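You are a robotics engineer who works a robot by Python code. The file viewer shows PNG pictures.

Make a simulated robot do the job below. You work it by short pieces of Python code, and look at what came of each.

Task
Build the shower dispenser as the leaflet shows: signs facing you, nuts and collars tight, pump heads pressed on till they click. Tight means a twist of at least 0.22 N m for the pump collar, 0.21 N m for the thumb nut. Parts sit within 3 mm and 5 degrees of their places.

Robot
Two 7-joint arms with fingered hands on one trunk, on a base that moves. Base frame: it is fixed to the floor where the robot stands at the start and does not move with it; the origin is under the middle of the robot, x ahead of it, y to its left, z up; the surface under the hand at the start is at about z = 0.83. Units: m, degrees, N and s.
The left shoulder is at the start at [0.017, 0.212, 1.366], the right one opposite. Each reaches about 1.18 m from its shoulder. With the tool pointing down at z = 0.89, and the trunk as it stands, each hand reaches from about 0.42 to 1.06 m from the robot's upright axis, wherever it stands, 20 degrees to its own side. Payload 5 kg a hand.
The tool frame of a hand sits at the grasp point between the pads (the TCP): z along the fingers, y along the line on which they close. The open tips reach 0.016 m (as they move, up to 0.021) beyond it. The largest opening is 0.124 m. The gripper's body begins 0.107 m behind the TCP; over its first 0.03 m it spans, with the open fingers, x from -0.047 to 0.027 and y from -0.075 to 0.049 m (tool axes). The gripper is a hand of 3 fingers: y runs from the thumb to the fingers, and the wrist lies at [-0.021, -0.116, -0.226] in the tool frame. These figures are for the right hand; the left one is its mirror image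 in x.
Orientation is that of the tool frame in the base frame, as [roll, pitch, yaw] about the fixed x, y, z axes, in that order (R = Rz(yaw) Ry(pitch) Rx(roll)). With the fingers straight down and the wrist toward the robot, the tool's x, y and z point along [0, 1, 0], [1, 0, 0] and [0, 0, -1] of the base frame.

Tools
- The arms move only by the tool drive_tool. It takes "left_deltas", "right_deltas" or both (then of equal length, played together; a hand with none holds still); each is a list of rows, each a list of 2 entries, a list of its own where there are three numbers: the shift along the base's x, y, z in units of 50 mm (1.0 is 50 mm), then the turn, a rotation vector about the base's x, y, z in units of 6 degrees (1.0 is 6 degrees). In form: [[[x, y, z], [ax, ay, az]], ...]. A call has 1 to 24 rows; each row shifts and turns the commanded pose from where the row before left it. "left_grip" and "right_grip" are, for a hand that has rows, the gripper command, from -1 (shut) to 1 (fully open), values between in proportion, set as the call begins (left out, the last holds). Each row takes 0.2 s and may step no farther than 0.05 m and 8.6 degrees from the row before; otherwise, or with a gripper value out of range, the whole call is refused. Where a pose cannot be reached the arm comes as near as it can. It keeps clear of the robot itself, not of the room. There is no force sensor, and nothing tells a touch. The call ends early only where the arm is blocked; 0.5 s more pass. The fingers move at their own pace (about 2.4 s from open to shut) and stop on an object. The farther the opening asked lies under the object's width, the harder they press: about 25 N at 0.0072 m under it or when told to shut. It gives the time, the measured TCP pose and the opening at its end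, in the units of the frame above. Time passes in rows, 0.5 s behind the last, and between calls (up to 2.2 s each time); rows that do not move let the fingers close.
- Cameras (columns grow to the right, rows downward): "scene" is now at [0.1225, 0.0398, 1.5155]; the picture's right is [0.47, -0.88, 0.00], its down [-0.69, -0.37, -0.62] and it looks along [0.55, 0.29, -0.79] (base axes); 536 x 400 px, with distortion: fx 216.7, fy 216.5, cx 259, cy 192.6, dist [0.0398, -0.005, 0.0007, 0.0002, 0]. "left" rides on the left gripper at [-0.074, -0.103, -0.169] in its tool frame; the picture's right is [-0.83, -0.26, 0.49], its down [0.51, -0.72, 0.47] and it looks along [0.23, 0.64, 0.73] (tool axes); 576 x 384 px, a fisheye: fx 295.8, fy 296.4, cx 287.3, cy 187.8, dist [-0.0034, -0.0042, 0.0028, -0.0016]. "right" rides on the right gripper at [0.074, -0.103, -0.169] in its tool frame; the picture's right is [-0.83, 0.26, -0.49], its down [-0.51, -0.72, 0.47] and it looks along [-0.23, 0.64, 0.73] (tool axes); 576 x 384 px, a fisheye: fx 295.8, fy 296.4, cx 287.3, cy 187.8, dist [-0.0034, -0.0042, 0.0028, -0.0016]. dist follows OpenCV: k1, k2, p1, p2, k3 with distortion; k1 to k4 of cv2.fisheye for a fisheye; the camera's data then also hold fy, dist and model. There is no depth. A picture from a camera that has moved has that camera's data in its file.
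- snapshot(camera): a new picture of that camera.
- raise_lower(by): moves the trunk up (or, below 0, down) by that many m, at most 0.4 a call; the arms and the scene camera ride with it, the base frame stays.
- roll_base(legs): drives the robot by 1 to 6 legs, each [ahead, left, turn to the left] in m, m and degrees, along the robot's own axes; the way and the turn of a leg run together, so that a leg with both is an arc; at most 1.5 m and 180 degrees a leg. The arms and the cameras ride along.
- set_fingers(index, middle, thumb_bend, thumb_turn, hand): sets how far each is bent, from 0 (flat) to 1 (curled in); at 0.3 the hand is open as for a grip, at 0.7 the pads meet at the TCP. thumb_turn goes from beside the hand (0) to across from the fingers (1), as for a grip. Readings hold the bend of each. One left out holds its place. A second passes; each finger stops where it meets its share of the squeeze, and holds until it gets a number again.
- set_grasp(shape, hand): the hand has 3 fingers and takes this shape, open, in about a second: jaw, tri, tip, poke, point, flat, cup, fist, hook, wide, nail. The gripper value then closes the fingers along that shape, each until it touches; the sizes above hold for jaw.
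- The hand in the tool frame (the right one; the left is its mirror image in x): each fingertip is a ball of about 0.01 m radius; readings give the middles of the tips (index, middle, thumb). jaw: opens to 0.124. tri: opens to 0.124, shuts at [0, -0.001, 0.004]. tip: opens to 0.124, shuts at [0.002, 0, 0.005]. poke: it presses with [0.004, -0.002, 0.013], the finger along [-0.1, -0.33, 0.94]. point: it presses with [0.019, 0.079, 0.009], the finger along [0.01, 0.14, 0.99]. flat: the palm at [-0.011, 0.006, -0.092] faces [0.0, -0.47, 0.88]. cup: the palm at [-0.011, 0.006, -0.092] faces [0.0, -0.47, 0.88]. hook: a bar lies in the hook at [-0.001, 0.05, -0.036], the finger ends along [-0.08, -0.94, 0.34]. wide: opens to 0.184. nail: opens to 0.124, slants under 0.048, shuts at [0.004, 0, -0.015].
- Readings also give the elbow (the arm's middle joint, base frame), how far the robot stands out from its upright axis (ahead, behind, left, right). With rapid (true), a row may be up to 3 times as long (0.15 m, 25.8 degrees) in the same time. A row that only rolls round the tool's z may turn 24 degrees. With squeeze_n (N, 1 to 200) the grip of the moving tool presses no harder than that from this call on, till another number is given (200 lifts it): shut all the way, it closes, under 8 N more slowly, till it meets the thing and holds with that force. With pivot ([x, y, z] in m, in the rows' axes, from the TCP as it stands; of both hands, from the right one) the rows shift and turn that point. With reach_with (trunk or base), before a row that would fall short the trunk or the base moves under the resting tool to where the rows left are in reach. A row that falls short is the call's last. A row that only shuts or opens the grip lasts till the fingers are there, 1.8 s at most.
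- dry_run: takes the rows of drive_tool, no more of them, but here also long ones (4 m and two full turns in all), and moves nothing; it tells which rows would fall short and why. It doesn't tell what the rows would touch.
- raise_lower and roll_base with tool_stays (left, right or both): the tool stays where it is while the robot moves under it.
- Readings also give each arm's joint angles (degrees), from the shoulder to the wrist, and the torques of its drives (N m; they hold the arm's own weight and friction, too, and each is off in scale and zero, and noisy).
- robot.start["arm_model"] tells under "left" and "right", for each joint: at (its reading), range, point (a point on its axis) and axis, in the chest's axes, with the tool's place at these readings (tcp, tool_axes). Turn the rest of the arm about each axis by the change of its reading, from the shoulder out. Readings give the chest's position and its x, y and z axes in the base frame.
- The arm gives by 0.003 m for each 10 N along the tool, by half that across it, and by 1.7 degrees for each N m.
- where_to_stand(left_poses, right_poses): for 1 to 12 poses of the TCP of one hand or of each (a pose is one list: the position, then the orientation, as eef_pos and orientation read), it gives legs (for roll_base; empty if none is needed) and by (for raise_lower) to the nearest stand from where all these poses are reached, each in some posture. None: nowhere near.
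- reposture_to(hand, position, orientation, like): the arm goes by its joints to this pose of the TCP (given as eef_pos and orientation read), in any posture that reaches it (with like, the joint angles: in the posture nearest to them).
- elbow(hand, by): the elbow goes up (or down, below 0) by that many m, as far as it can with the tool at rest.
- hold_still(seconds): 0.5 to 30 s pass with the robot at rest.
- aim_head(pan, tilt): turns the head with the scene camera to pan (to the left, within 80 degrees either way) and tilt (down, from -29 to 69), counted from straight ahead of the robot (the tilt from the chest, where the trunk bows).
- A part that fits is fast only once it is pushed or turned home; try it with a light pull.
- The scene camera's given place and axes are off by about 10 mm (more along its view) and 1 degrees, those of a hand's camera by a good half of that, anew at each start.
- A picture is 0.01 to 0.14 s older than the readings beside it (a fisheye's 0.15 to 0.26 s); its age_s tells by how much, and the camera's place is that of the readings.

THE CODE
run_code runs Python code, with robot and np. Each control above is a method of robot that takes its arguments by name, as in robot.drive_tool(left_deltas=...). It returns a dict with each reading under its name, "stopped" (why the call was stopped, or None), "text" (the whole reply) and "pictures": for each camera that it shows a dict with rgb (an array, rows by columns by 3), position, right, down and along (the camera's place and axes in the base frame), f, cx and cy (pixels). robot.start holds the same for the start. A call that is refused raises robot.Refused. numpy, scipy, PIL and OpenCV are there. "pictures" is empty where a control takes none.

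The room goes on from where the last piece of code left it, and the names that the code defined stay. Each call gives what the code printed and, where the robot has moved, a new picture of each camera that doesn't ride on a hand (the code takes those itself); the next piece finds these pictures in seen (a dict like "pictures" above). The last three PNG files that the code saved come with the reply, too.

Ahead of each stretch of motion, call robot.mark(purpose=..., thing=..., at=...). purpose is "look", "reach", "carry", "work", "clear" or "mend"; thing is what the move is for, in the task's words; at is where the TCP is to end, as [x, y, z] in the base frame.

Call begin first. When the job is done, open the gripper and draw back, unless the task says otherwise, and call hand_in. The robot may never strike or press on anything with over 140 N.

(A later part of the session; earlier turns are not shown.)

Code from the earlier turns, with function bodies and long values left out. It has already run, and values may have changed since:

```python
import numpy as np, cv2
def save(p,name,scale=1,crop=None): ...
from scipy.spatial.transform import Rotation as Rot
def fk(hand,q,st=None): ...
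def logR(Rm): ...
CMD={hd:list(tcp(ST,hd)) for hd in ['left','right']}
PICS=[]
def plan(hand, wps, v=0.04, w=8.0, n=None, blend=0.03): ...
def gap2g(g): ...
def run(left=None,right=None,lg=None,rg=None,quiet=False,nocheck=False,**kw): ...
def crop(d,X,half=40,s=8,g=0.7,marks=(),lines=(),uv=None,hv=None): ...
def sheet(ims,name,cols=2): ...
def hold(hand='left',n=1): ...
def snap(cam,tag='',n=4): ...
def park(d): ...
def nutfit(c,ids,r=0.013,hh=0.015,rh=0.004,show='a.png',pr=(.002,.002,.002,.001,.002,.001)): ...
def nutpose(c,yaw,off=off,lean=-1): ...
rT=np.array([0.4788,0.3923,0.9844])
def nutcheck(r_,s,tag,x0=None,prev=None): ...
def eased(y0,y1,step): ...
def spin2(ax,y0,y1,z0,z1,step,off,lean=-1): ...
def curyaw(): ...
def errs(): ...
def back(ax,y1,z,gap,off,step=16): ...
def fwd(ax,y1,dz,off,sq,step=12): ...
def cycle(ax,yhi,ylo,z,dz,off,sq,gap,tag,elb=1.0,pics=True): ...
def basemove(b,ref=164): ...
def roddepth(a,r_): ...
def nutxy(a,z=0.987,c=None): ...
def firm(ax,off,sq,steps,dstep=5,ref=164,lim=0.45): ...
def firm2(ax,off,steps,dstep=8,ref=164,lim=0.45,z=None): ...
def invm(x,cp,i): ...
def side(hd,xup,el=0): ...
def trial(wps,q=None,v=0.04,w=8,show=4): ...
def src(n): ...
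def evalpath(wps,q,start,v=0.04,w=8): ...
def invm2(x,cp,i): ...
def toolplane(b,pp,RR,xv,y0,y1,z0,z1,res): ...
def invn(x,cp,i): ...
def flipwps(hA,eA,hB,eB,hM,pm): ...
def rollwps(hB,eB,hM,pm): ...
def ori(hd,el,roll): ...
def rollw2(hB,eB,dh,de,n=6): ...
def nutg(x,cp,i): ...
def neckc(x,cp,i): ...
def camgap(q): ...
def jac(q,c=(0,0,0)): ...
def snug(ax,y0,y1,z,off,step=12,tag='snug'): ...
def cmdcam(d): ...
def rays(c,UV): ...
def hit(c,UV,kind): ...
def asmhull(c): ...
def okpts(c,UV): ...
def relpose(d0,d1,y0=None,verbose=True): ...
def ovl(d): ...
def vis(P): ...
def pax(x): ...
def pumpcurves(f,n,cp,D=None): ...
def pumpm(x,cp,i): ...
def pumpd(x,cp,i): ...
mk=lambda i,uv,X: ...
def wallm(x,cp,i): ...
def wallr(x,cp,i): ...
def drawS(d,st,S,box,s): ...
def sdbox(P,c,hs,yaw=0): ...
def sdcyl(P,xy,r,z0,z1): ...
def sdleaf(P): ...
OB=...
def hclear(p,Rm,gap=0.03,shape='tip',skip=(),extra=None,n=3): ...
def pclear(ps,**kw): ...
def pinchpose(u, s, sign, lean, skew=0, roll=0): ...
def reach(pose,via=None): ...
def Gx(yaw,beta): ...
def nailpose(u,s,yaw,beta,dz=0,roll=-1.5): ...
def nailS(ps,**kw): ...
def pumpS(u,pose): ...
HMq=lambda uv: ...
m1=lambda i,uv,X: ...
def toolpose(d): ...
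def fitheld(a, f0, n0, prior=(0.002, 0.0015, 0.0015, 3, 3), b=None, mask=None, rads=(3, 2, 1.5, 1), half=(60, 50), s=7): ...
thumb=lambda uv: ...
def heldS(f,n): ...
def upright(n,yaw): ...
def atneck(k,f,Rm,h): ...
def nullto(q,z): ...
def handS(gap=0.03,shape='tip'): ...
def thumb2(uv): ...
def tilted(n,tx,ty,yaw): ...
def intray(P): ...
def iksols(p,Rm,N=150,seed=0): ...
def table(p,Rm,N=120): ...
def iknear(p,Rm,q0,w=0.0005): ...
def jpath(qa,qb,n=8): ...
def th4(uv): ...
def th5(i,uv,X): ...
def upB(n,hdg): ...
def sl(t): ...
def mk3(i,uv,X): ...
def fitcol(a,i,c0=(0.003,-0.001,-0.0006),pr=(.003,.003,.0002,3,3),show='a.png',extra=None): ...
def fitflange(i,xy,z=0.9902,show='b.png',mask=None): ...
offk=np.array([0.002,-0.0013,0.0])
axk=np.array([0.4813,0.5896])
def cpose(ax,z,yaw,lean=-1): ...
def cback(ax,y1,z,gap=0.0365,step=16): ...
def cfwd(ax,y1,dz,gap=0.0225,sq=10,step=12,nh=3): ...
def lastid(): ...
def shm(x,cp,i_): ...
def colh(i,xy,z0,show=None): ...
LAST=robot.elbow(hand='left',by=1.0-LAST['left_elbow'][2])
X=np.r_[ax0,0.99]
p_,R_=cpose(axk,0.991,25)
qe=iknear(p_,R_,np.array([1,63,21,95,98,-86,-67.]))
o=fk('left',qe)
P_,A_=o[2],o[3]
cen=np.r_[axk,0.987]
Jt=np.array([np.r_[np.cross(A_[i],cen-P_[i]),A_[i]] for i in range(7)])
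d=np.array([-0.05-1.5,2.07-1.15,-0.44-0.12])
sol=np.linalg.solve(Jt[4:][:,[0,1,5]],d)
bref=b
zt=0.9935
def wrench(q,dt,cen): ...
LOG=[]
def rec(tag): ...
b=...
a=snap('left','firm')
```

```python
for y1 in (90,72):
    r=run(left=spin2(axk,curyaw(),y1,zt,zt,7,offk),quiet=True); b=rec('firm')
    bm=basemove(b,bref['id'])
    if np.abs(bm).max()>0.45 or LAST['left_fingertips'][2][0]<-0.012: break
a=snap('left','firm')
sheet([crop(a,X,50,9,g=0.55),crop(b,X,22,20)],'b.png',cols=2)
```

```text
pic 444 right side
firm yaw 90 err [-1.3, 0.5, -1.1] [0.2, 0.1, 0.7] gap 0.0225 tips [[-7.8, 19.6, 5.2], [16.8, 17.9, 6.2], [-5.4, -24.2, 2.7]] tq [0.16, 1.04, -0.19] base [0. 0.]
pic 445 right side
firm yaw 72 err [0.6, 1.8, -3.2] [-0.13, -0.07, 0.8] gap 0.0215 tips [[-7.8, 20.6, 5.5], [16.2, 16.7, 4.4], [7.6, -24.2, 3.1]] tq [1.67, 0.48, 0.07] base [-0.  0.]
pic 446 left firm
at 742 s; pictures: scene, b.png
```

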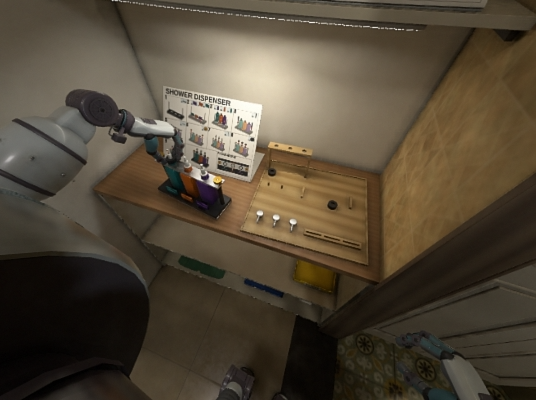

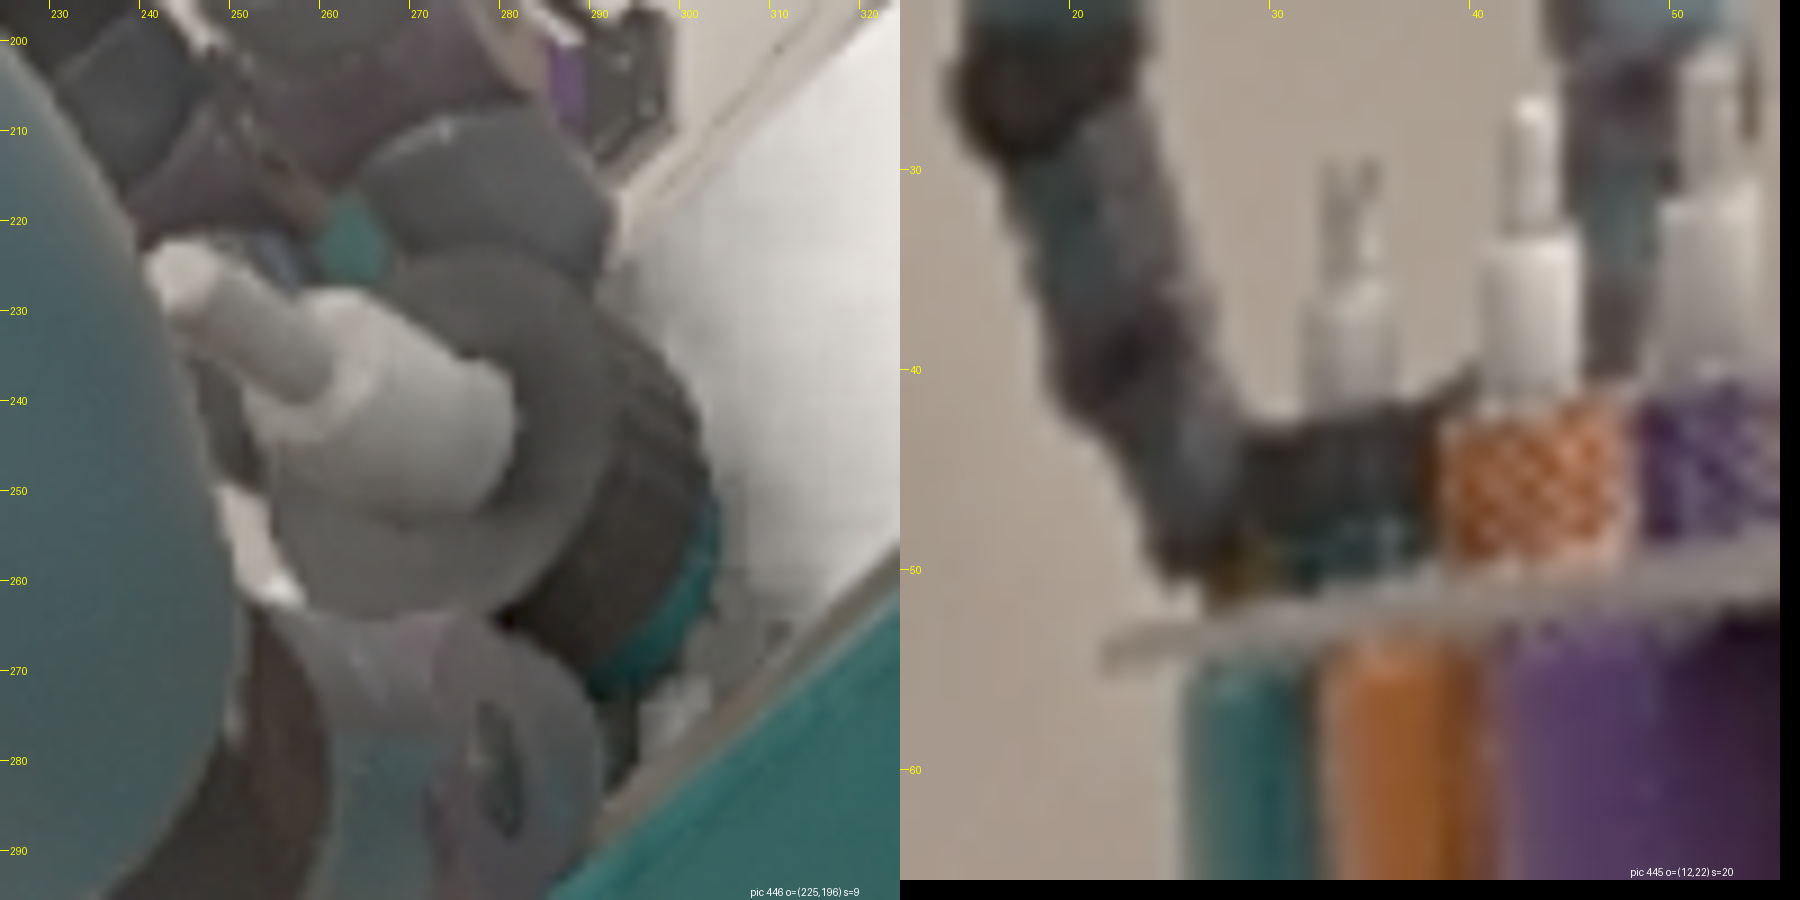

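```python
def release_meas(gap=0.044,n=3):
    o0=np.array(LAST['left_orientation']); p0=np.array(LAST['left_eef_pos']); t0=np.array(LAST['left_joint torques']); q=np.array(LAST['left_joint angles'])
    a0=snap('left','loaded')
    run(left=hold('left',n),lg=gap2g(gap),quiet=True)
    a1=snap('left','unloaded')
    o1=np.array(LAST['left_orientation']); p1=np.array(LAST['left_eef_pos']); t1=np.array(LAST['left_joint torques'])
    print('ori',o0,o1,'dp',((p1-p0)*1000).round(1),'dq',np.array(LAST['left_joint angles'])-q)
    print('dtq',(t0-t1).round(2),'Fx,Fy,Mz',wrench(q,t0-t1,p0+[0,0,-0.005]).round(2))
    return a0,a1
a0,a1=release_meas()
print(errs(),LAST['left_fingertips'])
print(colh(lastid(),axk,0.995,show='a.png'))
save(a1,'b.png',2)
```

```text
pic 447 left loaded
pic 448 left unloaded
ori [178.9   0.1  72.8] [178.9   0.   72.1] dp [ 1.3 -0.7  0. ] dq [ 0.   0.1 -0.1 -0.2  0.5 -0.2 -0.7]
dtq [-0.32 -1.11 -1.75  2.03  1.11 -0.44 -0.19] Fx,Fy,Mz [-1.38 -3.86 -0.49]
(array([ 1.9,  1.1, -3.2]), array([-0.03, -0.1 ,  0.1 ])) [[-0.0083, 0.0316, 0.005], [0.0151, 0.0321, 0.0043], [0.0006, -0.032, 0.004]]
[0.4807 0.5904 0.9956]
at 744 s; pictures: scene, a.png, b.png
```

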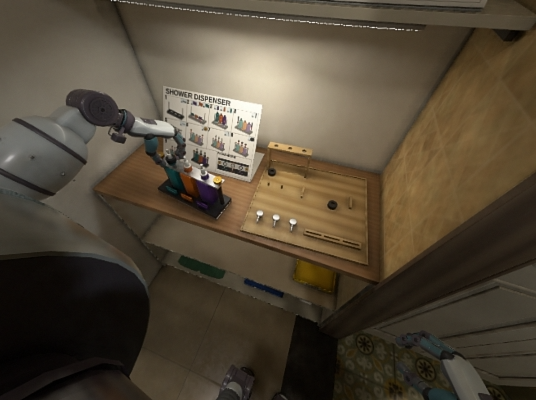

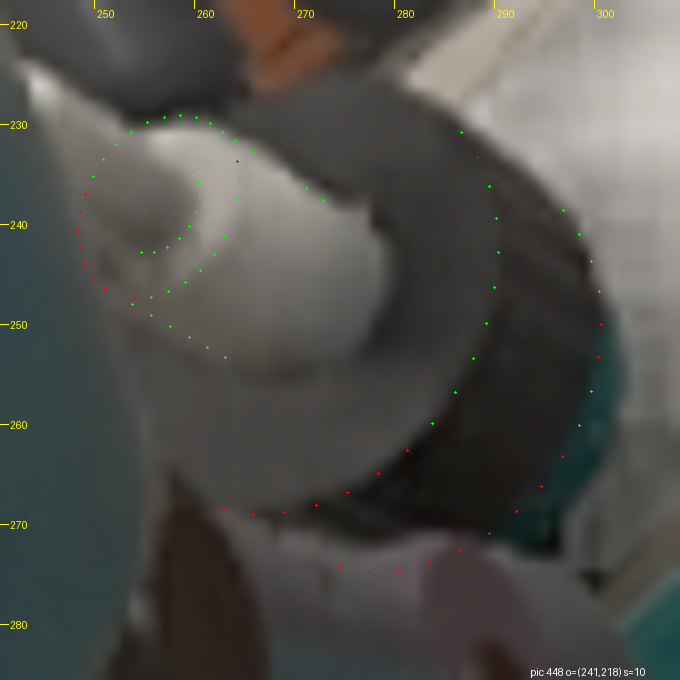

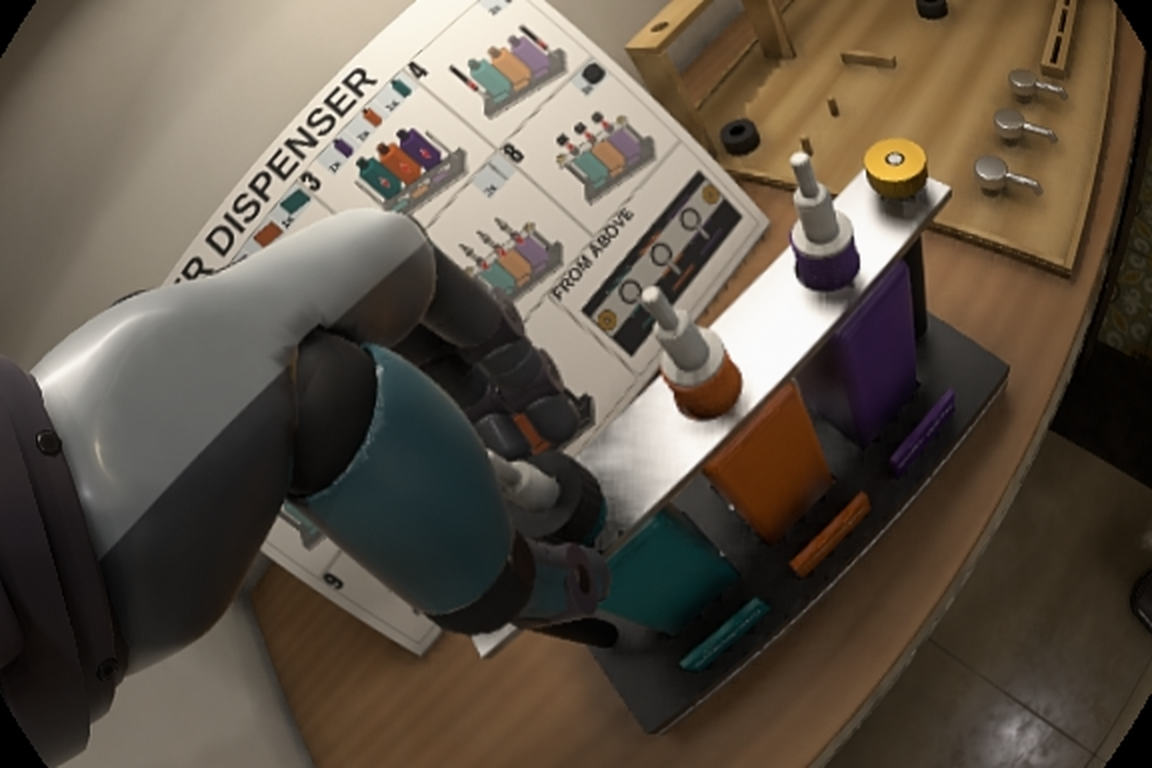

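```python
d=PICS[447]; print([ (k,type(v).__name__) for k,v in d.items() if k!='rgb'])
rng=PICS.keys() if hasattr(PICS,'keys') else range(len(PICS))
for i in rng:
    d=PICS[i]
    try:
        if not(150<i<340): continue
        t=d['tcp']; c=d['ctcp']
        if isinstance(t,dict): t=t['left']; c=c['left']
        if abs(t[0][2]-0.988)<0.006 and abs(t[0][0]-0.48)<0.01:
            e=logR(t[1]@c[1].T); yaw=np.degrees(np.arctan2(c[1][1,0],c[1][0,0]))
            print(i,d.get('tag'),d.get('cam'),'y %.3f z %.4f yaw %.0f'%(t[0][1],t[0][2],yaw),e.round(2))
    except Exception as ex: pass
```

```text
[('position', 'ndarray'), ('right', 'ndarray'), ('down', 'ndarray'), ('along', 'ndarray'), ('f', 'float'), ('cx', 'float'), ('cy', 'float'), ('fy', 'float'), ('dist', 'ndarray'), ('model', 'str'), ('age_s', 'float'), ('cam', 'str'), ('tag', 'str'), ('id', 'int'), ('st', 'dict'), ('cmd', 'dict')]
at 744 s; pictures: none, as the robot has not moved
```

```python
print(d['st'].keys())
last=None
for i in rng:
    d=PICS[i]
    if not(150<i<340) or 'st' not in d or 'cmd' not in d: continue
    s=d['st']; c=d['cmd']['left']
    p=np.array(s['left_eef_pos']); Rm=Rot.from_euler('xyz',s['left_orientation'],degrees=True).as_matrix()
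    if abs(p[2]-0.988)<0.007 and abs(p[0]-0.48)<0.012 and s.get('clock')!=last:
        last=s.get('clock')
        e=logR(Rm@c[1].T); yaw=np.degrees(np.arctan2(c[1][1,0],c[1][0,0]))
        print(i,d.get('tag'),'y %.3f yaw %.0f'%(p[1],yaw),'lag %.2f'%e[2],'gap',s['left_finger_gap'],'thumb x %.1f'%(s['left_fingertips'][2][0]*1000) if 'left_fingertips' in s else '', s.get('left_joint torques',[0]*7)[4:])
```

```text
dict_keys(['stopped', 'clock', 'left_eef_pos', 'left_orientation', 'left_finger_gap', 'left_shape', 'left_bend', 'left_fingertips', 'left_joint angles', 'left_joint torques', 'left_elbow', 'right_eef_pos', 'right_orientation', 'right_finger_gap', 'right_shape', 'right_bend', 'right_fingertips', 'right_joint angles', 'right_joint torques', 'right_elbow', "left joints allow a turn about the tool's z of", 'trunk travel left (down, up)', 'robot x, y, heading', 'stands out', 'chest position', 'chest axes', 'head pan, tilt'])
165 plate close y 0.523 yaw 92 lag 0.03 gap 0.0395 thumb x -3.1 [0.26, 1.26, 0.25]
167 plate entering y 0.522 yaw 92 lag -0.17 gap 0.0395 thumb x -3.1 [0.28, 1.27, 0.18]
169 plate entering 2 y 0.521 yaw 92 lag -0.17 gap 0.0395 thumb x -3.1 [0.29, 1.25, 0.17]
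171 middle up y 0.521 yaw 92 lag 0.13 gap 0.0294 thumb x -2.8 [0.26, 0.99, 0.18]
189 nut down y 0.385 yaw 85 lag -0.20 gap 0.0185 thumb x -1.0 [-1.74, -0.61, -0.19]
191 nut stroke 1 y 0.394 yaw -10 lag -0.10 gap 0.0181 thumb x -0.9 [0.79, 1.59, -0.03]
193 nut open 1 y 0.389 yaw 125 lag 0.00 gap 0.0294 thumb x -0.5 [-0.92, 0.62, 0.2]
194 nut stroke 2 y 0.393 yaw 5 lag 0.00 gap 0.0188 thumb x -1.3 [1.11, 0.86, 0.17]
196 nut1 open y 0.387 yaw 125 lag 0.30 gap 0.0308 thumb x 0.0 [-0.6, 0.8, 0.13]
198 nut1 open y 0.389 yaw 125 lag 0.10 gap 0.0288 thumb x -0.5 [-0.83, 0.64, 0.2]
200 nut1 open y 0.389 yaw 125 lag -0.10 gap 0.0278 thumb x -0.2 [-0.7, 0.79, 0.25]
202 nut1 open y 0.389 yaw 122 lag 0.10 gap 0.0286 thumb x -0.6 [-0.87, 0.68, 0.22]
204 nut1 open y 0.388 yaw 122 lag -0.30 gap 0.0285 thumb x -0.3 [-0.96, 0.63, 0.22]
206 nut1 open y 0.388 yaw 122 lag -0.30 gap 0.0308 thumb x 0.6 [-0.62, 0.78, 0.16]
208 nut1 open y 0.388 yaw 122 lag -0.10 gap 0.0308 thumb x 0.8 [-0.7, 0.79, 0.23]
210 nut1 open y 0.387 yaw 122 lag -0.50 gap 0.0298 thumb x -0.9 [-1.03, -1.45, 0.02]
212 after y 0.393 yaw 3 lag 0.00 gap 0.0249 thumb x -0.9 [0.56, 1.16, 0.06]
213 nut1 open y 0.389 yaw 122 lag 0.10 gap 0.0246 thumb x -0.6 [-0.98, 0.4, 0.13]
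215 after y 0.392 yaw 3 lag -0.00 gap 0.0197 thumb x -0.4 [0.85, -0.55, 0.21]
216 nut1 open y 0.389 yaw 122 lag -0.10 gap 0.027 thumb x 0.3 [-0.79, 0.79, 0.27]
218 after y 0.392 yaw 3 lag -0.20 gap 0.0176 thumb x -1.8 [0.85, 0.8, 0.01]
219 nut1 open y 0.389 yaw 108 lag 0.00 gap 0.0268 thumb x 0.1 [-0.75, 0.68, 0.21]
221 after y 0.393 yaw -2 lag 0.10 gap 0.0185 thumb x -1.0 [1.19, -0.31, 0.28]
222 nut1 open y 0.388 yaw 108 lag -0.20 gap 0.0262 thumb x 0.0 [-0.49, 0.83, 0.18]
224 after y 0.393 yaw -2 lag 0.50 gap 0.0172 thumb x 1.3 [0.95, -0.39, 0.19]
227 firm y 0.394 yaw -7 lag 0.20 gap 0.0172 thumb x 0.2 [0.85, -0.8, 0.21]
228 firm y 0.396 yaw -12 lag 0.40 gap 0.0171 thumb x -0.7 [1.22, -0.84, 0.17]
229 firm y 0.396 yaw -17 lag 0.40 gap 0.017 thumb x -0.7 [1.71, -0.8, 0.19]
230 firm y 0.395 yaw -22 lag 0.30 gap 0.0156 thumb x -1.2 [1.67, -0.35, 0.08]
231 nut1 open y 0.388 yaw 100 lag -0.10 gap 0.0294 thumb x -1.8 [-0.64, 0.98, 0.21]
232 firm y 0.387 yaw 92 lag 0.10 gap 0.0166 thumb x -3.0 [-1.07, 0.73, -0.03]
233 firm y 0.387 yaw 84 lag 0.60 gap 0.017 thumb x -4.2 [-0.91, 1.15, -0.03]
234 firm y 0.387 yaw 76 lag 0.40 gap 0.0173 thumb x -4.2 [-1.74, 0.8, -0.24]
235 firm y 0.389 yaw 68 lag 0.50 gap 0.0163 thumb x -0.7 [-1.18, 1.27, -0.2]
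236 firm y 0.386 yaw 60 lag 0.70 gap 0.0163 thumb x -0.7 [-2.05, 1.65, -0.38]
237 firm y 0.386 yaw 50 lag 0.30 gap 0.0159 thumb x -2.5 [-1.8, 1.55, -0.48]
238 firm y 0.386 yaw 40 lag 0.50 gap 0.0159 thumb x -3.4 [-1.91, 1.64, -0.52]
268 nut2 on neck y 0.520 yaw 55 lag -0.30 gap 0.01 thumb x -3.6 [0.79, -0.13, 0.18]
276 nut2 side pinched y 0.521 yaw 152 lag 0.17 gap 0.0251 thumb x 0.2 [0.52, 1.57, 0.09]
293 nut2 on rod y 0.639 yaw 95 lag -0.40 gap 0.0201 thumb x 0.2 [0.53, 0.86, 0.25]
295 nut2 stroke1 end y 0.642 yaw 3 lag -0.10 gap 0.02 thumb x -0.3 [1.4, -0.25, 0.18]
296 nut2 open 1 y 0.639 yaw 165 lag -0.10 gap 0.0297 thumb x -0.7 [-1.11, 0.37, 0.15]
298 nut2 c0 open y 0.639 yaw 168 lag -0.00 gap 0.0295 thumb x 1.9 [-1.13, 0.27, 0.19]
300 nut2 c1 open y 0.639 yaw 168 lag -0.10 gap 0.0268 thumb x -0.4 [-1.06, 0.39, 0.21]
302 nut2 c2 open y 0.641 yaw 168 lag -0.20 gap 0.0285 thumb x -1.1 [-1.19, 0.12, 0.19]
304 nut2 c3 open y 0.639 yaw 168 lag -0.10 gap 0.0298 thumb x -0.1 [-1.11, 0.25, 0.21]
306 nut2 c4 open y 0.641 yaw 168 lag -0.50 gap 0.03 thumb x -0.2 [-0.96, 0.16, 0.19]
308 nut2 c5 open y 0.641 yaw 168 lag -0.10 gap 0.0307 thumb x 0.6 [-1.1, 0.36, 0.15]
310 nut2 c6 open y 0.642 yaw 168 lag -0.20 gap 0.0307 thumb x -0.1 [-1.15, 0.25, 0.21]
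312 nut2 c7 open y 0.642 yaw 168 lag -0.30 gap 0.031 thumb x -0.7 [-1.07, 0.14, 0.2]
314 nut2 c8 open y 0.642 yaw 168 lag -0.30 gap 0.03 thumb x -0.5 [-1.09, 0.4, 0.16]
316 nut2 c9 open y 0.641 yaw 168 lag -0.60 gap 0.0283 thumb x -0.3 [-1.12, 0.37, 0.17]
318 nut2 seated y 0.641 yaw 115 lag -0.40 gap 0.035 thumb x 0.0 [-0.34, 0.9, 0.23]
320 firm y 0.640 yaw 107 lag -0.30 gap 0.0157 thumb x -2.4 [-0.48, 1.15, 0.1]
321 firm y 0.640 yaw 99 lag 0.10 gap 0.0156 thumb x -3.7 [-0.14, 1.45, 0.06]
322 firm y 0.639 yaw 91 lag 0.00 gap 0.0156 thumb x -3.7 [-0.44, 1.53, -0.09]
323 firm y 0.639 yaw 83 lag -0.10 gap 0.0154 thumb x -1.9 [-0.63, 1.58, -0.09]
324 firm y 0.639 yaw 75 lag 0.30 gap 0.0154 thumb x -1.9 [-0.15, 1.44, -0.2]
326 firm y 0.638 yaw 67 lag -0.10 gap 0.0152 thumb x -3.4 [-0.89, 1.97, -0.34]
327 firm y 0.637 yaw 59 lag 0.00 gap 0.015 thumb x -1.2 [-1.55, 2.8, -0.54]
328 nut2 done y 0.641 yaw 59 lag -0.10 gap 0.0333 thumb x 0.0 [0.94, 0.66, 0.2]
330 snug closed y 0.639 yaw 84 lag -0.10 gap 0.017 thumb x 0.7 [0.27, 0.89, 0.2]
331 snug loaded y 0.639 yaw 48 lag -0.40 gap 0.0168 thumb x -6.5 [0.39, 1.35, -0.1]
333 snug opened y 0.641 yaw 48 lag -0.50 gap 0.0358 thumb x -1.5 [1.18, 0.54, 0.22]
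at 744 s; pictures: none, as the robot has not moved
```

```python
def pair(i,j,cz=-0.005):
    s0,s1=PICS[i]['st'],PICS[j]['st']
    q=np.array(s0['left_joint angles']); dt=np.array(s0['left_joint torques'])-np.array(s1['left_joint torques'])
    p=np.array(s0['left_eef_pos']); Rm=Rot.from_euler('xyz',s0['left_orientation'],degrees=True).as_matrix(); cen=p+Rm@[0.002,-0.001,0.005]
    o=fk('left',q); P_,A_=o[2],o[3]; cen=cen+(o[0]-p)
    Jt=np.array([np.r_[np.cross(A_[k],cen-P_[k]),A_[k]] for k in range(7)])
    sd=np.array([2.5,2.5,1.5,1.5,0.25,0.25,0.08]); pr=np.array([20,20,6,0.12,0.12,2])
    A=np.vstack([Jt/sd[:,None],np.diag(1/pr)]); y=np.r_[dt/sd,np.zeros(6)]
    w=np.linalg.lstsq(A,y,rcond=None)[0]; C=np.linalg.inv(A.T@A)
    print(i,j,'dt',dt.round(2),'dq',(q-np.array(s1['left_joint angles'])).round(1),'\n    F',w[:3].round(1),'M',w[3:].round(2),'sdMz %.2f'%np.sqrt(C[5,5]))
for i,j in ((447,448),(327,328),(331,333)): pair(i,j)
for i in range(238,243): print(i,PICS[i].get('tag'),PICS[i]['st']['left_eef_pos'],PICS[i]['st']['left_orientation'],PICS[i]['st']['left_joint torques'])
```

```text
447 448 dt [-0.32 -1.11 -1.75  2.03  1.11 -0.44 -0.19] dq [ 0.  -0.1  0.1  0.2 -0.5  0.2  0.7] 
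    F [-1.3 -3.9 -0.2] M [ 0.   -0.   -0.48] sdMz 0.13
327 328 dt [ 3.64  5.18  6.49 -4.74 -2.49  2.14 -0.74] dq [-0.3 -0.3  0.2  0.5 -0.2  0.1  0.6] 
    F [ 5.5 12.5  4. ] M [-0.   -0.   -0.16] sdMz 0.13
331 333 dt [ 2.45  2.84  2.44 -1.35 -0.79  0.81 -0.32] dq [-0.3 -0.2  0.4  0.2  0.1  0.1 -0.1] 
    F [2.2 4.5 2.2] M [ 0.    0.   -0.13] sdMz 0.13
238 firm [0.4742, 0.3862, 0.9899] [178.9, -0.1, 40.5] [16.17, 29.51, 20.62, 0.62, -1.91, 1.64, -0.52]
239 nut1 tight [0.4742, 0.3862, 0.9899] [178.9, -0.1, 40.5] [16.17, 29.51, 20.62, 0.62, -1.91, 1.64, -0.52]
240 nut1 done [0.4766, 0.3894, 1.0382] [179.1, -0.1, 40.0] [14.37, 27.76, 16.34, 4.16, 0.88, 0.87, 0.17]
241 nut1 done [0.4766, 0.3894, 1.0382] [179.1, -0.1, 40.0] [14.37, 27.76, 16.34, 4.16, 0.88, 0.87, 0.17]
242 over nut 2 [0.838, -0.0226, 0.8901] [179.1, 0.2, 42.2] [44.58, -2.61, 11.39, 12.62, 0.51, 0.97, 0.27]
at 744 s; pictures: none, as the robot has not moved
```

```python
pair(238,240)
axL_=np.array([0.4808,0.6421])
for i in (233,234,236,238,320,321,322,324,326,327,328,330,331,333,441,442,444,445):
    s=PICS[i]['st']; p=np.array(s['left_eef_pos']); Rm=Rot.from_euler('xyz',s['left_orientation'],degrees=True).as_matrix()
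    c=np.r_[axL_,0.9825] if 300<i<400 else (np.r_[0.4807,0.5897,0.9877] if i>400 else np.r_[rT[:2] if 'rT' in globals() and np.size(rT)>=2 else (0.478,0.393),0.9825])
    print(i,PICS[i]['tag'],p,'yaw',s['left_orientation'][2],'centre in tool',(Rm.T@(c-p)*1000).round(1),(np.array(s['left_fingertips'])*1000).round(1).tolist())
OB['colL']=lambda P: sdcyl(P,(0.4807,0.5897),0.0166,0.980,0.9956)
for yaw in range(20,181,10):
    p,Rm=nutpose(np.r_[axL_,0.987],yaw,off=offk)
    print(yaw,hclear(p,Rm,0.018,'jaw',skip=('nutL','plate','bottles'),n=2),hclear(p,Rm,0.034,'jaw',skip=('nutL','plate','bottles'),n=1))
sheet([crop(PICS[i],np.r_[axL_,0.9825],45,9,g=0.6) for i in (318,330,333)]+[crop(PICS[332],np.r_[axL_,0.9825],20,20)],'a.png',cols=2)
```

```text
238 240 dt [ 1.8   1.75  4.28 -3.54 -2.79  0.77 -0.69] dq [-1.5 -2.7 -3.4 -1.2 -3.9  3.  -1.9] 
    F [7.  9.1 0.1] M [ 0.02 -0.01 -0.15] sdMz 0.13
233 firm [0.4784 0.3874 0.9883] yaw 84.6 centre in tool [ 4.9 -0.2  5.8] [[-8.0, 15.3, 3.5], [16.1, 16.5, 4.1], [-4.2, -20.0, 2.9]]
234 firm [0.4774 0.3866 0.9889] yaw 76.4 centre in tool [ 5.9 -0.1  6.4] [[-8.6, 14.3, 4.4], [16.6, 16.9, 4.5], [-4.2, -20.0, 2.9]]
236 firm [0.476  0.3862 0.9906] yaw 60.7 centre in tool [ 6.7 -0.7  8.1] [[-9.1, 12.6, 3.7], [15.1, 18.0, 5.7], [-0.7, -19.7, 3.5]]
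238 firm [0.4742 0.3862 0.9899] yaw 40.5 centre in tool [ 7.4 -1.8  7.4] [[-8.6, 10.7, 3.9], [16.0, 17.7, 6.3], [-3.4, -18.6, 2.6]]
320 firm [0.4805 0.6396 0.9884] yaw 106.7 centre in tool [2.3 0.9 5.9] [[-9.7, 17.4, 5.1], [16.1, 16.4, 4.1], [-2.4, -20.2, 2.7]]
321 firm [0.4805 0.6397 0.9887] yaw 99.1 centre in tool [2.3 0.5 6.2] [[-9.7, 17.4, 5.1], [16.1, 16.4, 4.1], [-3.7, -19.9, 3.4]]
322 firm [0.4815 0.6394 0.9884] yaw 91.0 centre in tool [ 2.7 -0.8  5.9] [[-9.7, 17.4, 5.1], [14.8, 15.9, 4.2], [-3.7, -19.9, 3.4]]
324 firm [0.4808 0.6393 0.988 ] yaw 75.3 centre in tool [ 2.7 -0.8  5.5] [[-9.0, 15.3, 5.2], [16.2, 16.5, 4.5], [-1.9, -20.2, 3.1]]
326 firm [0.4791 0.6381 0.9892] yaw 66.9 centre in tool [ 4.3 -0.1  6.7] [[-10.3, 14.6, 5.4], [15.5, 17.1, 4.8], [-3.4, -19.7, 2.9]]
327 firm [0.4765 0.6368 0.9894] yaw 59.0 centre in tool [6.8 0.8 6.9] [[-9.4, 10.1, 3.3], [16.2, 18.4, 5.0], [-1.2, -18.7, 3.4]]
328 nut2 done [0.48   0.6409 0.9891] yaw 58.9 centre in tool [ 1.5 -0.1  6.6] [[-8.4, 26.7, 4.7], [15.9, 25.9, 5.9], [0.0, -28.5, 4.4]]
330 snug closed [0.48   0.6395 0.987 ] yaw 83.9 centre in tool [2.7 0.4 4.5] [[-9.3, 18.0, 5.1], [14.7, 16.8, 5.6], [0.7, -20.8, 2.9]]
331 snug loaded [0.477  0.6394 0.9876] yaw 47.6 centre in tool [4.6 0.9 5.1] [[-9.7, 15.5, 4.4], [16.4, 17.0, 4.3], [-6.5, -17.1, 3.7]]
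333 snug opened [0.4783 0.6411 0.9879] yaw 47.5 centre in tool [2.4 1.1 5.4] [[-8.7, 27.0, 4.9], [15.6, 26.3, 5.6], [-1.5, -27.5, 3.8]]
441 side [0.4835 0.5897 0.9917] yaw 128.0 centre in tool [ 1.7 -2.3  3.9] [[-9.1, 19.8, 4.9], [15.8, 18.7, 4.2], [0.3, -25.0, 2.7]]
442 side [0.4824 0.5899 0.9908] yaw 108.8 centre in tool [ 0.4 -1.7  3.1] [[-8.2, 20.3, 5.2], [15.6, 16.5, 4.8], [-6.4, -24.7, 2.5]]
444 side [0.4813 0.5881 0.9924] yaw 90.7 centre in tool [ 1.6 -0.7  4.7] [[-7.8, 19.6, 5.2], [16.8, 17.9, 6.2], [-5.4, -24.2, 2.7]]
445 side [0.4825 0.5891 0.9903] yaw 72.8 centre in tool [ 0.  -1.9  2.6] [[-7.8, 20.6, 5.5], [16.2, 16.7, 4.4], [7.6, -24.2, 3.1]]
20 [(-0.0066, 'pumpL', 2), (-0.0018, 'colL', 1)] [(-0.0067, 'pumpL', 2)]
30 [(-0.0004, 'colL', 1), (0.001, 'pumpL', 2)] [(-0.0013, 'colL', 1)]
40 [(0.0031, 'colL', 1), (0.009, 'pumpL', 1)] [(0.0026, 'colL', 1)]
50 [(0.0079, 'colL', 1), (0.0148, 'pumpL', 1)] [(0.0086, 'colL', 1)]
60 [(0.0134, 'colL', 1), (0.0193, 'neck0', 0)] [(0.0144, 'colL', 0)]
70 [(0.0182, 'colL', 0), (0.0228, 'neck0', 0)] [(0.0194, 'colL', 0)]
80 [(0.0219, 'colL', 0), (0.0264, 'neck0', 0)] [(0.0243, 'colL', 0)]
90 [(0.0255, 'colL', 0), (0.03, 'neck0', 0)] [(0.0291, 'colL', 0)]
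100 [(0.0234, 'colL', 5), (0.0283, 'neck0', 5)] [(0.0255, 'colL', 5)]
110 [(0.0201, 'colL', 5), (0.025, 'neck0', 5)] [(0.0209, 'colL', 5)]
120 [(0.0164, 'colL', 6), (0.0218, 'neck0', 5)] [(0.0162, 'colL', 5)]
130 [(0.0117, 'colL', 6), (0.0185, 'pumpL', 6)] [(0.0116, 'colL', 6)]
140 [(0.0075, 'colL', 6), (0.0136, 'pumpL', 6)] [(0.0062, 'colL', 6)]
150 [(0.004, 'colL', 6), (0.009, 'pumpL', 6)] [(0.0018, 'colL', 6)]
160 [(0.0017, 'colL', 6), (0.0054, 'pumpL', 6)] [(-0.0007, 'colL', 6)]
170 [(0.0005, 'colL', 6), (0.0032, 'pumpL', 7)] [(-0.0035, 'pumpL', 6)]
180 [(0.0004, 'colL', 6), (0.0025, 'pumpL', 7)] [(-0.0043, 'pumpL', 6)]
at 744 s; pictures: a.png
```

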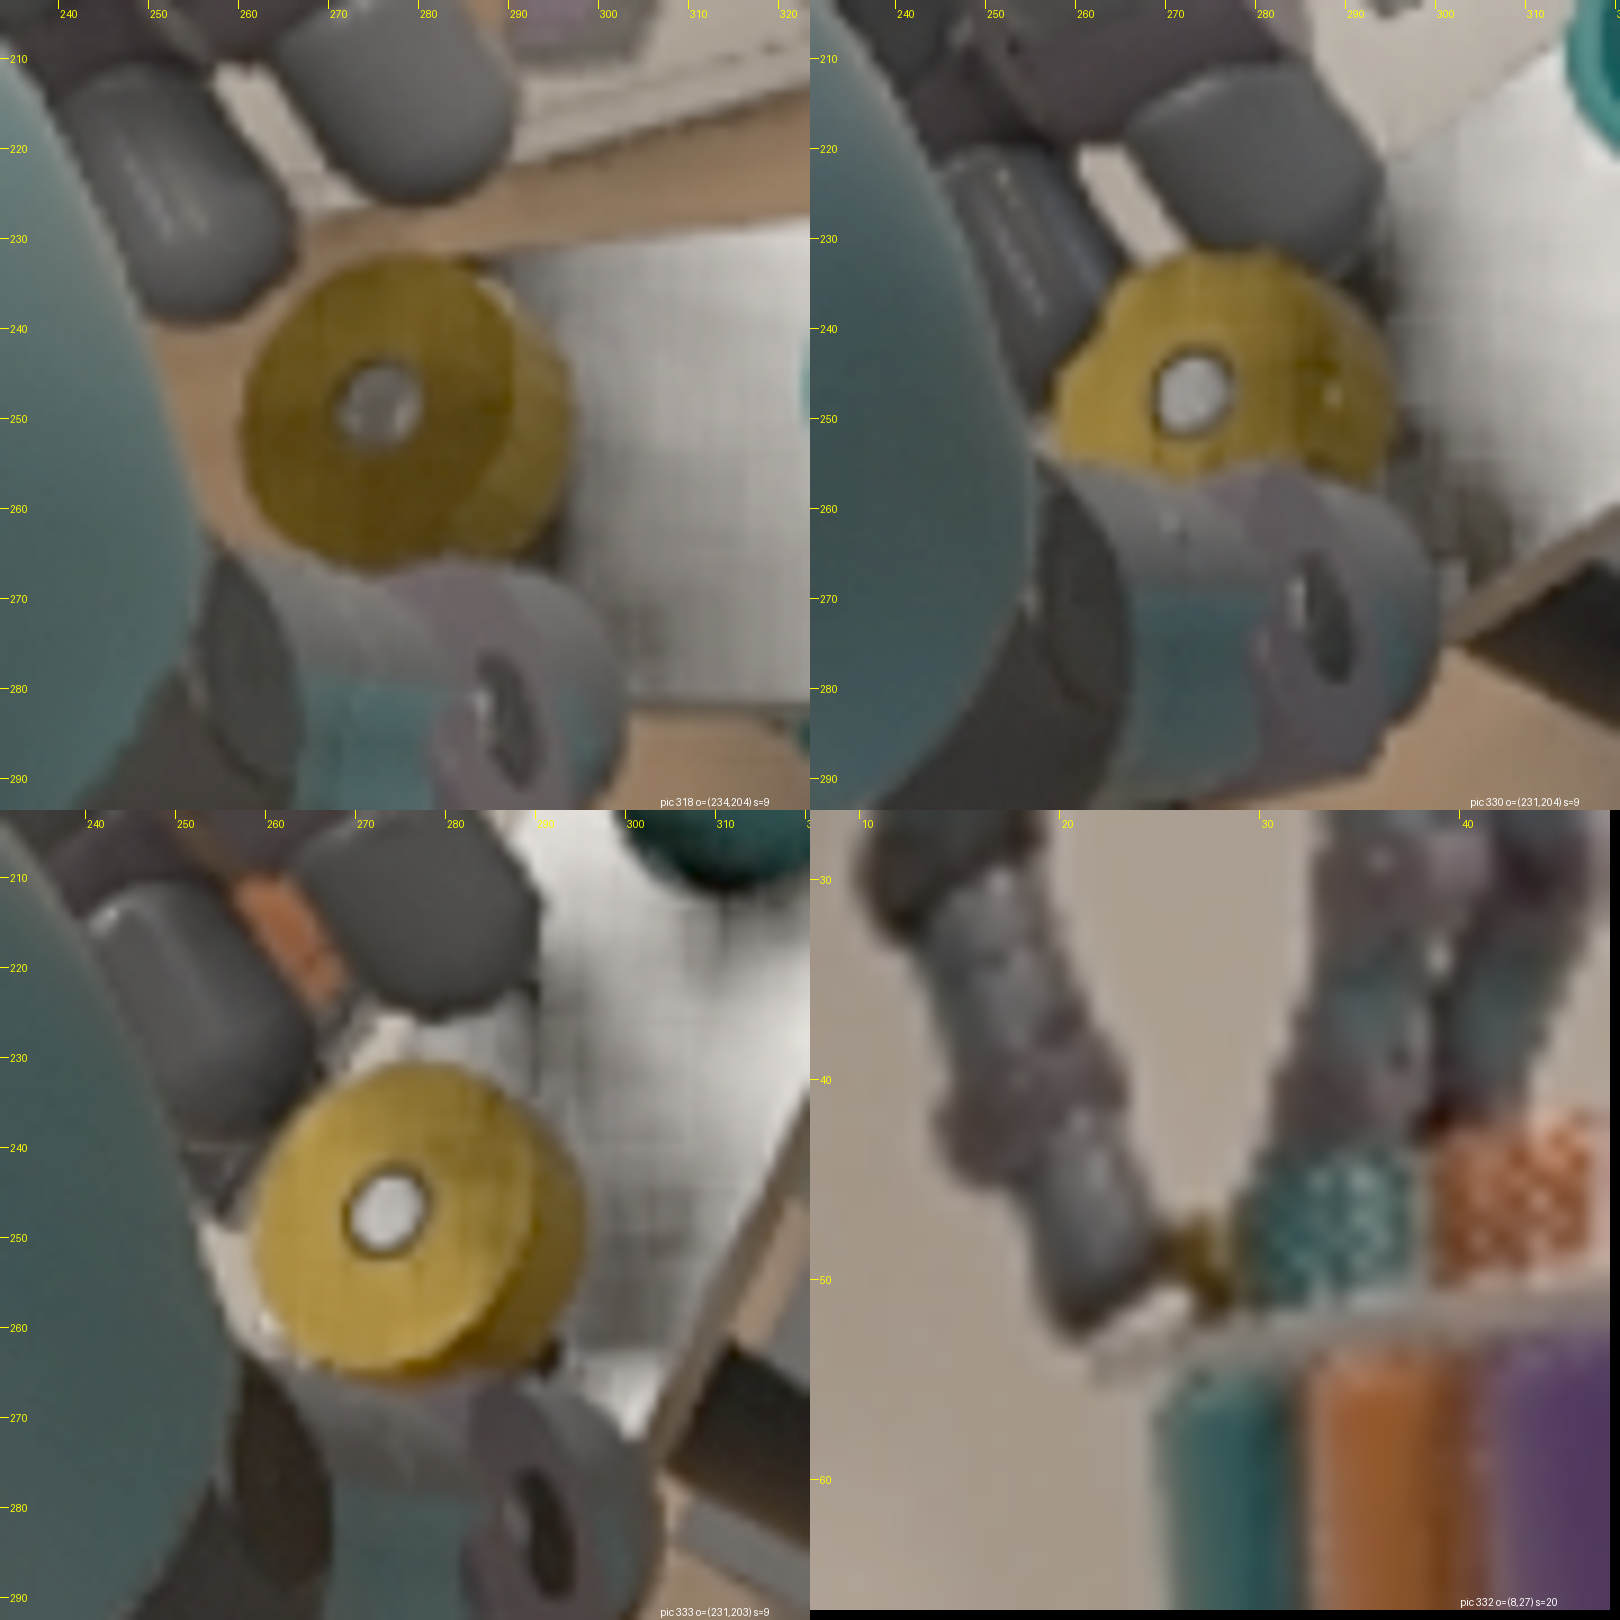

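```python
offn=np.array([0.0010,-0.0008,0.0])
def npose(ax,z,yaw,off=None): return nutpose(np.r_[ax,z],yaw,off=offn if off is None else off)
wps=[cpose(axk,0.997,88),npose(axk+[0,0.02],0.997,91),npose(axL_+[0,-0.008],0.993,100),npose(axL_,0.989,122)]
ps=plan('left',wps,v=0.014,w=8,blend=0.005)
print(len(ps),pclear(ps,gap=0.042,shape='jaw',skip=('plate','bottles')))
ev=evalpath(wps,LAST['left_joint angles'],CMD['left']); print(ev[0],ev[1][-1].round())
robot.mark(purpose='mend',thing='thumb nut',at=wps[-1][0].round(4).tolist())
r=run(left=ps+[ps[-1]])
a=snap('left','at nutL'); b=park(snap('right','side')); bref=b
x=nutfit(np.r_[axL_,0.987],[lastid()-1],r=0.0134,hh=0.009,rh=0.004,show='a.png',pr=(0.002,0.002,0.00005,0.0003,0.001,0.0005))
tp,Rt=toolpose(a); print('nut in tool',(Rt.T@(np.r_[x[:2],0.9825]-tp)*1000).round(1))
sheet([crop(a,np.r_[axL_,0.9825],45,10,g=0.6),crop(b,np.r_[axL_,0.9825],22,20)],'b.png',cols=2)
```

```text
9 [(0.003, 'colL', 5, 0), (0.0066, 'nutL', 16, 4), (0.008, 'neck0', 5, 0), (0.0126, 'pumpL', 5, 1)]
{'marg': np.float64(27.0), 'q6': np.float64(68.0), 'elb': (np.float64(1.08), np.float64(1.12)), 'err': np.float64(0.0), 'cl': array([0.14, 0.2 , 0.12, 0.25]), 'trav': np.float64(115.0), 'n': 8} [ -9.  50.  31. 117.  36. -78.  33.]
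left t 745.9 pos [0.4819 0.6428 0.9863] err mm [-0.1  1.1 -2.7] ori [179.1, 0.2, 122.4] err [-0.22 -0.02  0.4 ] gap 0.0435 elbow [-0.0518, 0.5861, 1.0754]
pic 449 left at nutL
pic 450 right side
fit [0.4805 0.6428 0.987  0.0136 0.0098 0.0031] 
 sd [0.0001 0.0001 0.0001 0.0001 0.0005 0.0001] n [56] med px 0.13
nut in tool [ 0.4 -1.8  4.4]
at 746 s; pictures: scene, a.png, b.png
```

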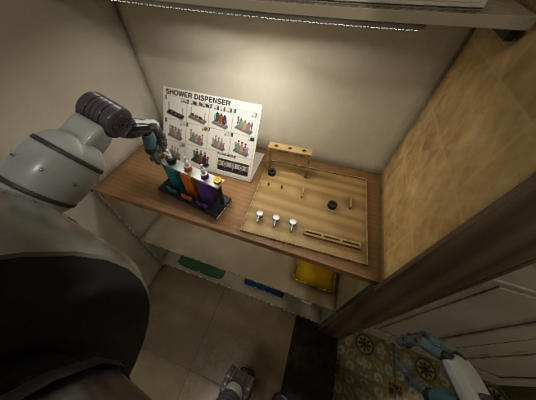

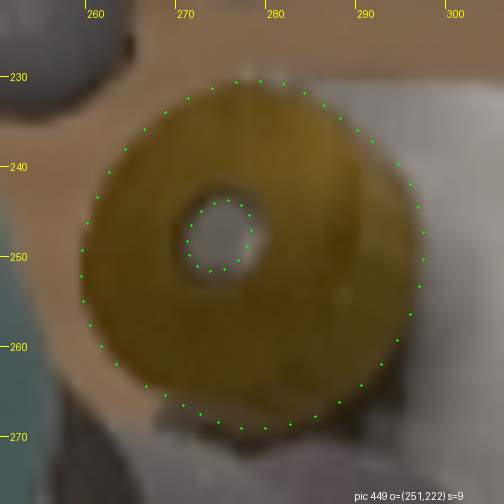

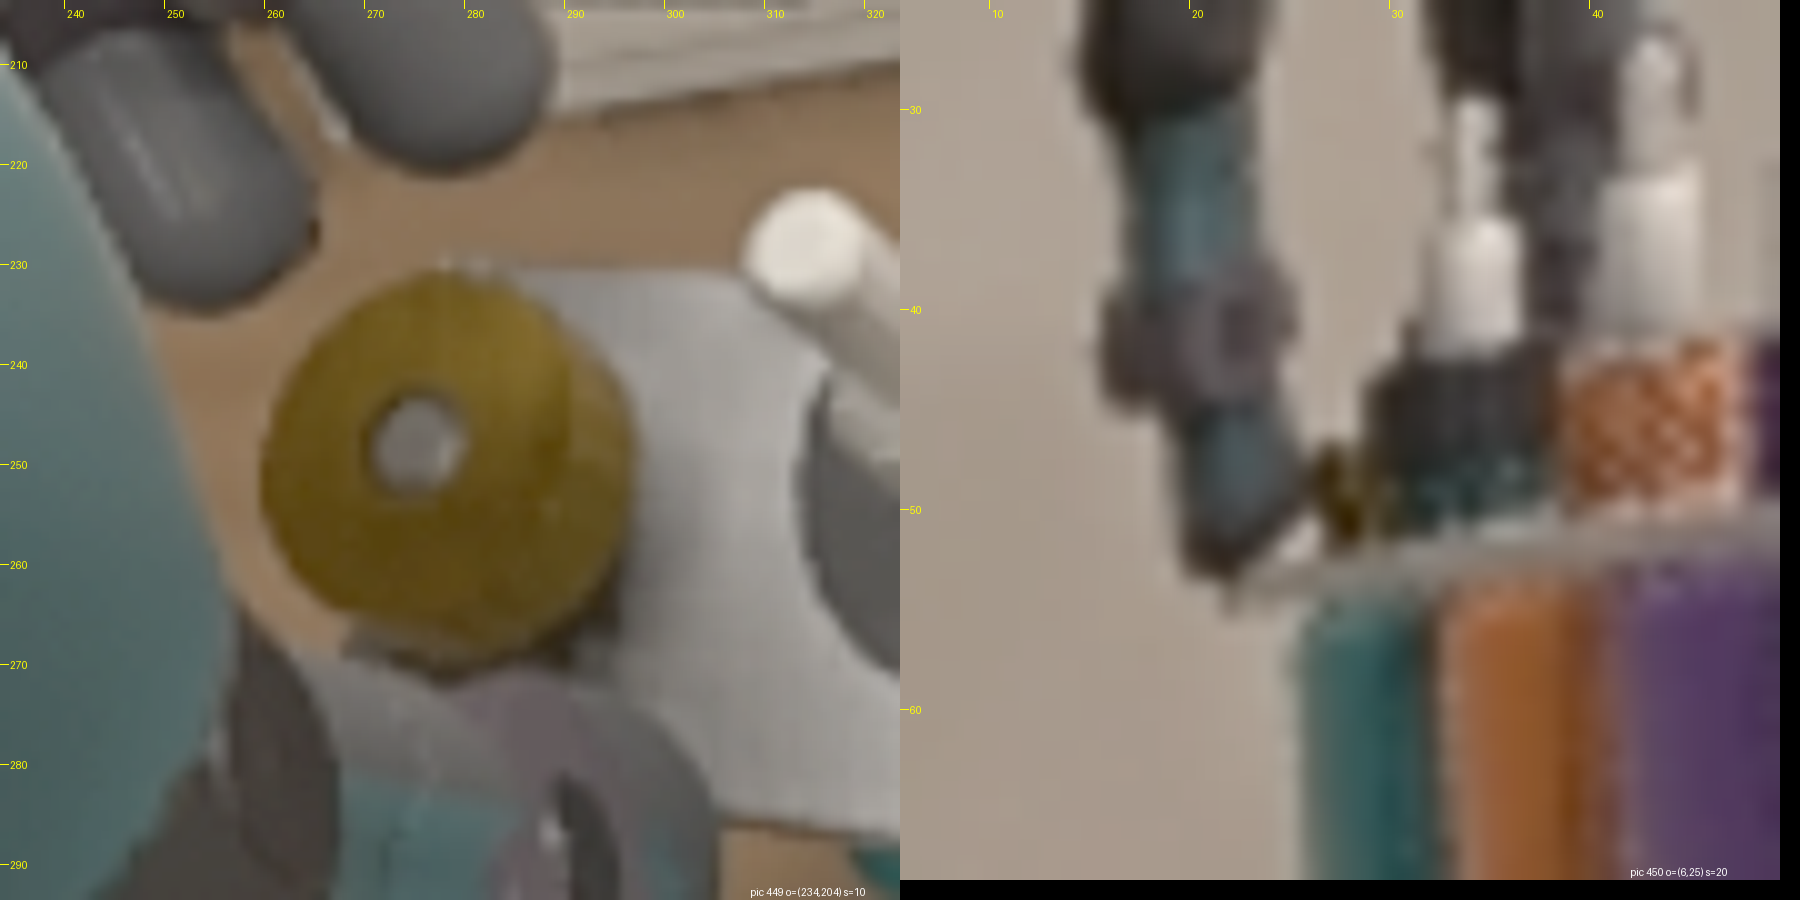

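```python
robot.mark(purpose='work',thing='thumb nut',at=CMD['left'][0].round(4).tolist())
zn=0.989
r=run(left=[npose(axL_,zn,122)]*6,lg=-1,squeeze_n=25,quiet=True); rec('grip')
for y1 in (104,86):
    r=run(left=spin2(axL_,curyaw(),y1,zn,zn,7,offn),quiet=True); b=rec('firm')
    if np.abs(basemove(b,bref['id'])).max()>0.45: break
a=snap('left','firm')
sheet([crop(a,np.r_[axL_,0.9825],45,10,g=0.6),crop(b,np.r_[axL_,0.9825],22,20)],'b.png',cols=2)
```

```text
pic 451 right side
grip yaw 122 err [-0.6, 1.2, -2.7] [-0.22, -0.02, 0.1] gap 0.0151 tips [[-9.7, 17.1, 5.0], [16.3, 12.2, 3.7], [1.6, -22.7, 2.4]] tq [0.43, 0.85, 0.3] base [0.1  0.03]
pic 452 right side
firm yaw 104 err [-0.8, 2.3, -2.6] [0.32, -0.02, 0.7] gap 0.0151 tips [[-8.7, 18.2, 5.0], [15.1, 10.5, 3.6], [-3.6, -22.6, 2.8]] tq [1.82, 0.77, 0.23] base [0.07 0.09]
pic 453 right side
firm yaw 86 err [1.2, 3.1, -1.4] [0.19, -0.11, 0.7] gap 0.015 tips [[-7.5, 19.2, 6.0], [16.1, 9.8, 3.5], [-3.6, -22.6, 2.8]] tq [2.11, 0.52, 0.18] base [0.   0.01]
pic 454 left firm
at 750 s; pictures: scene, b.png
```

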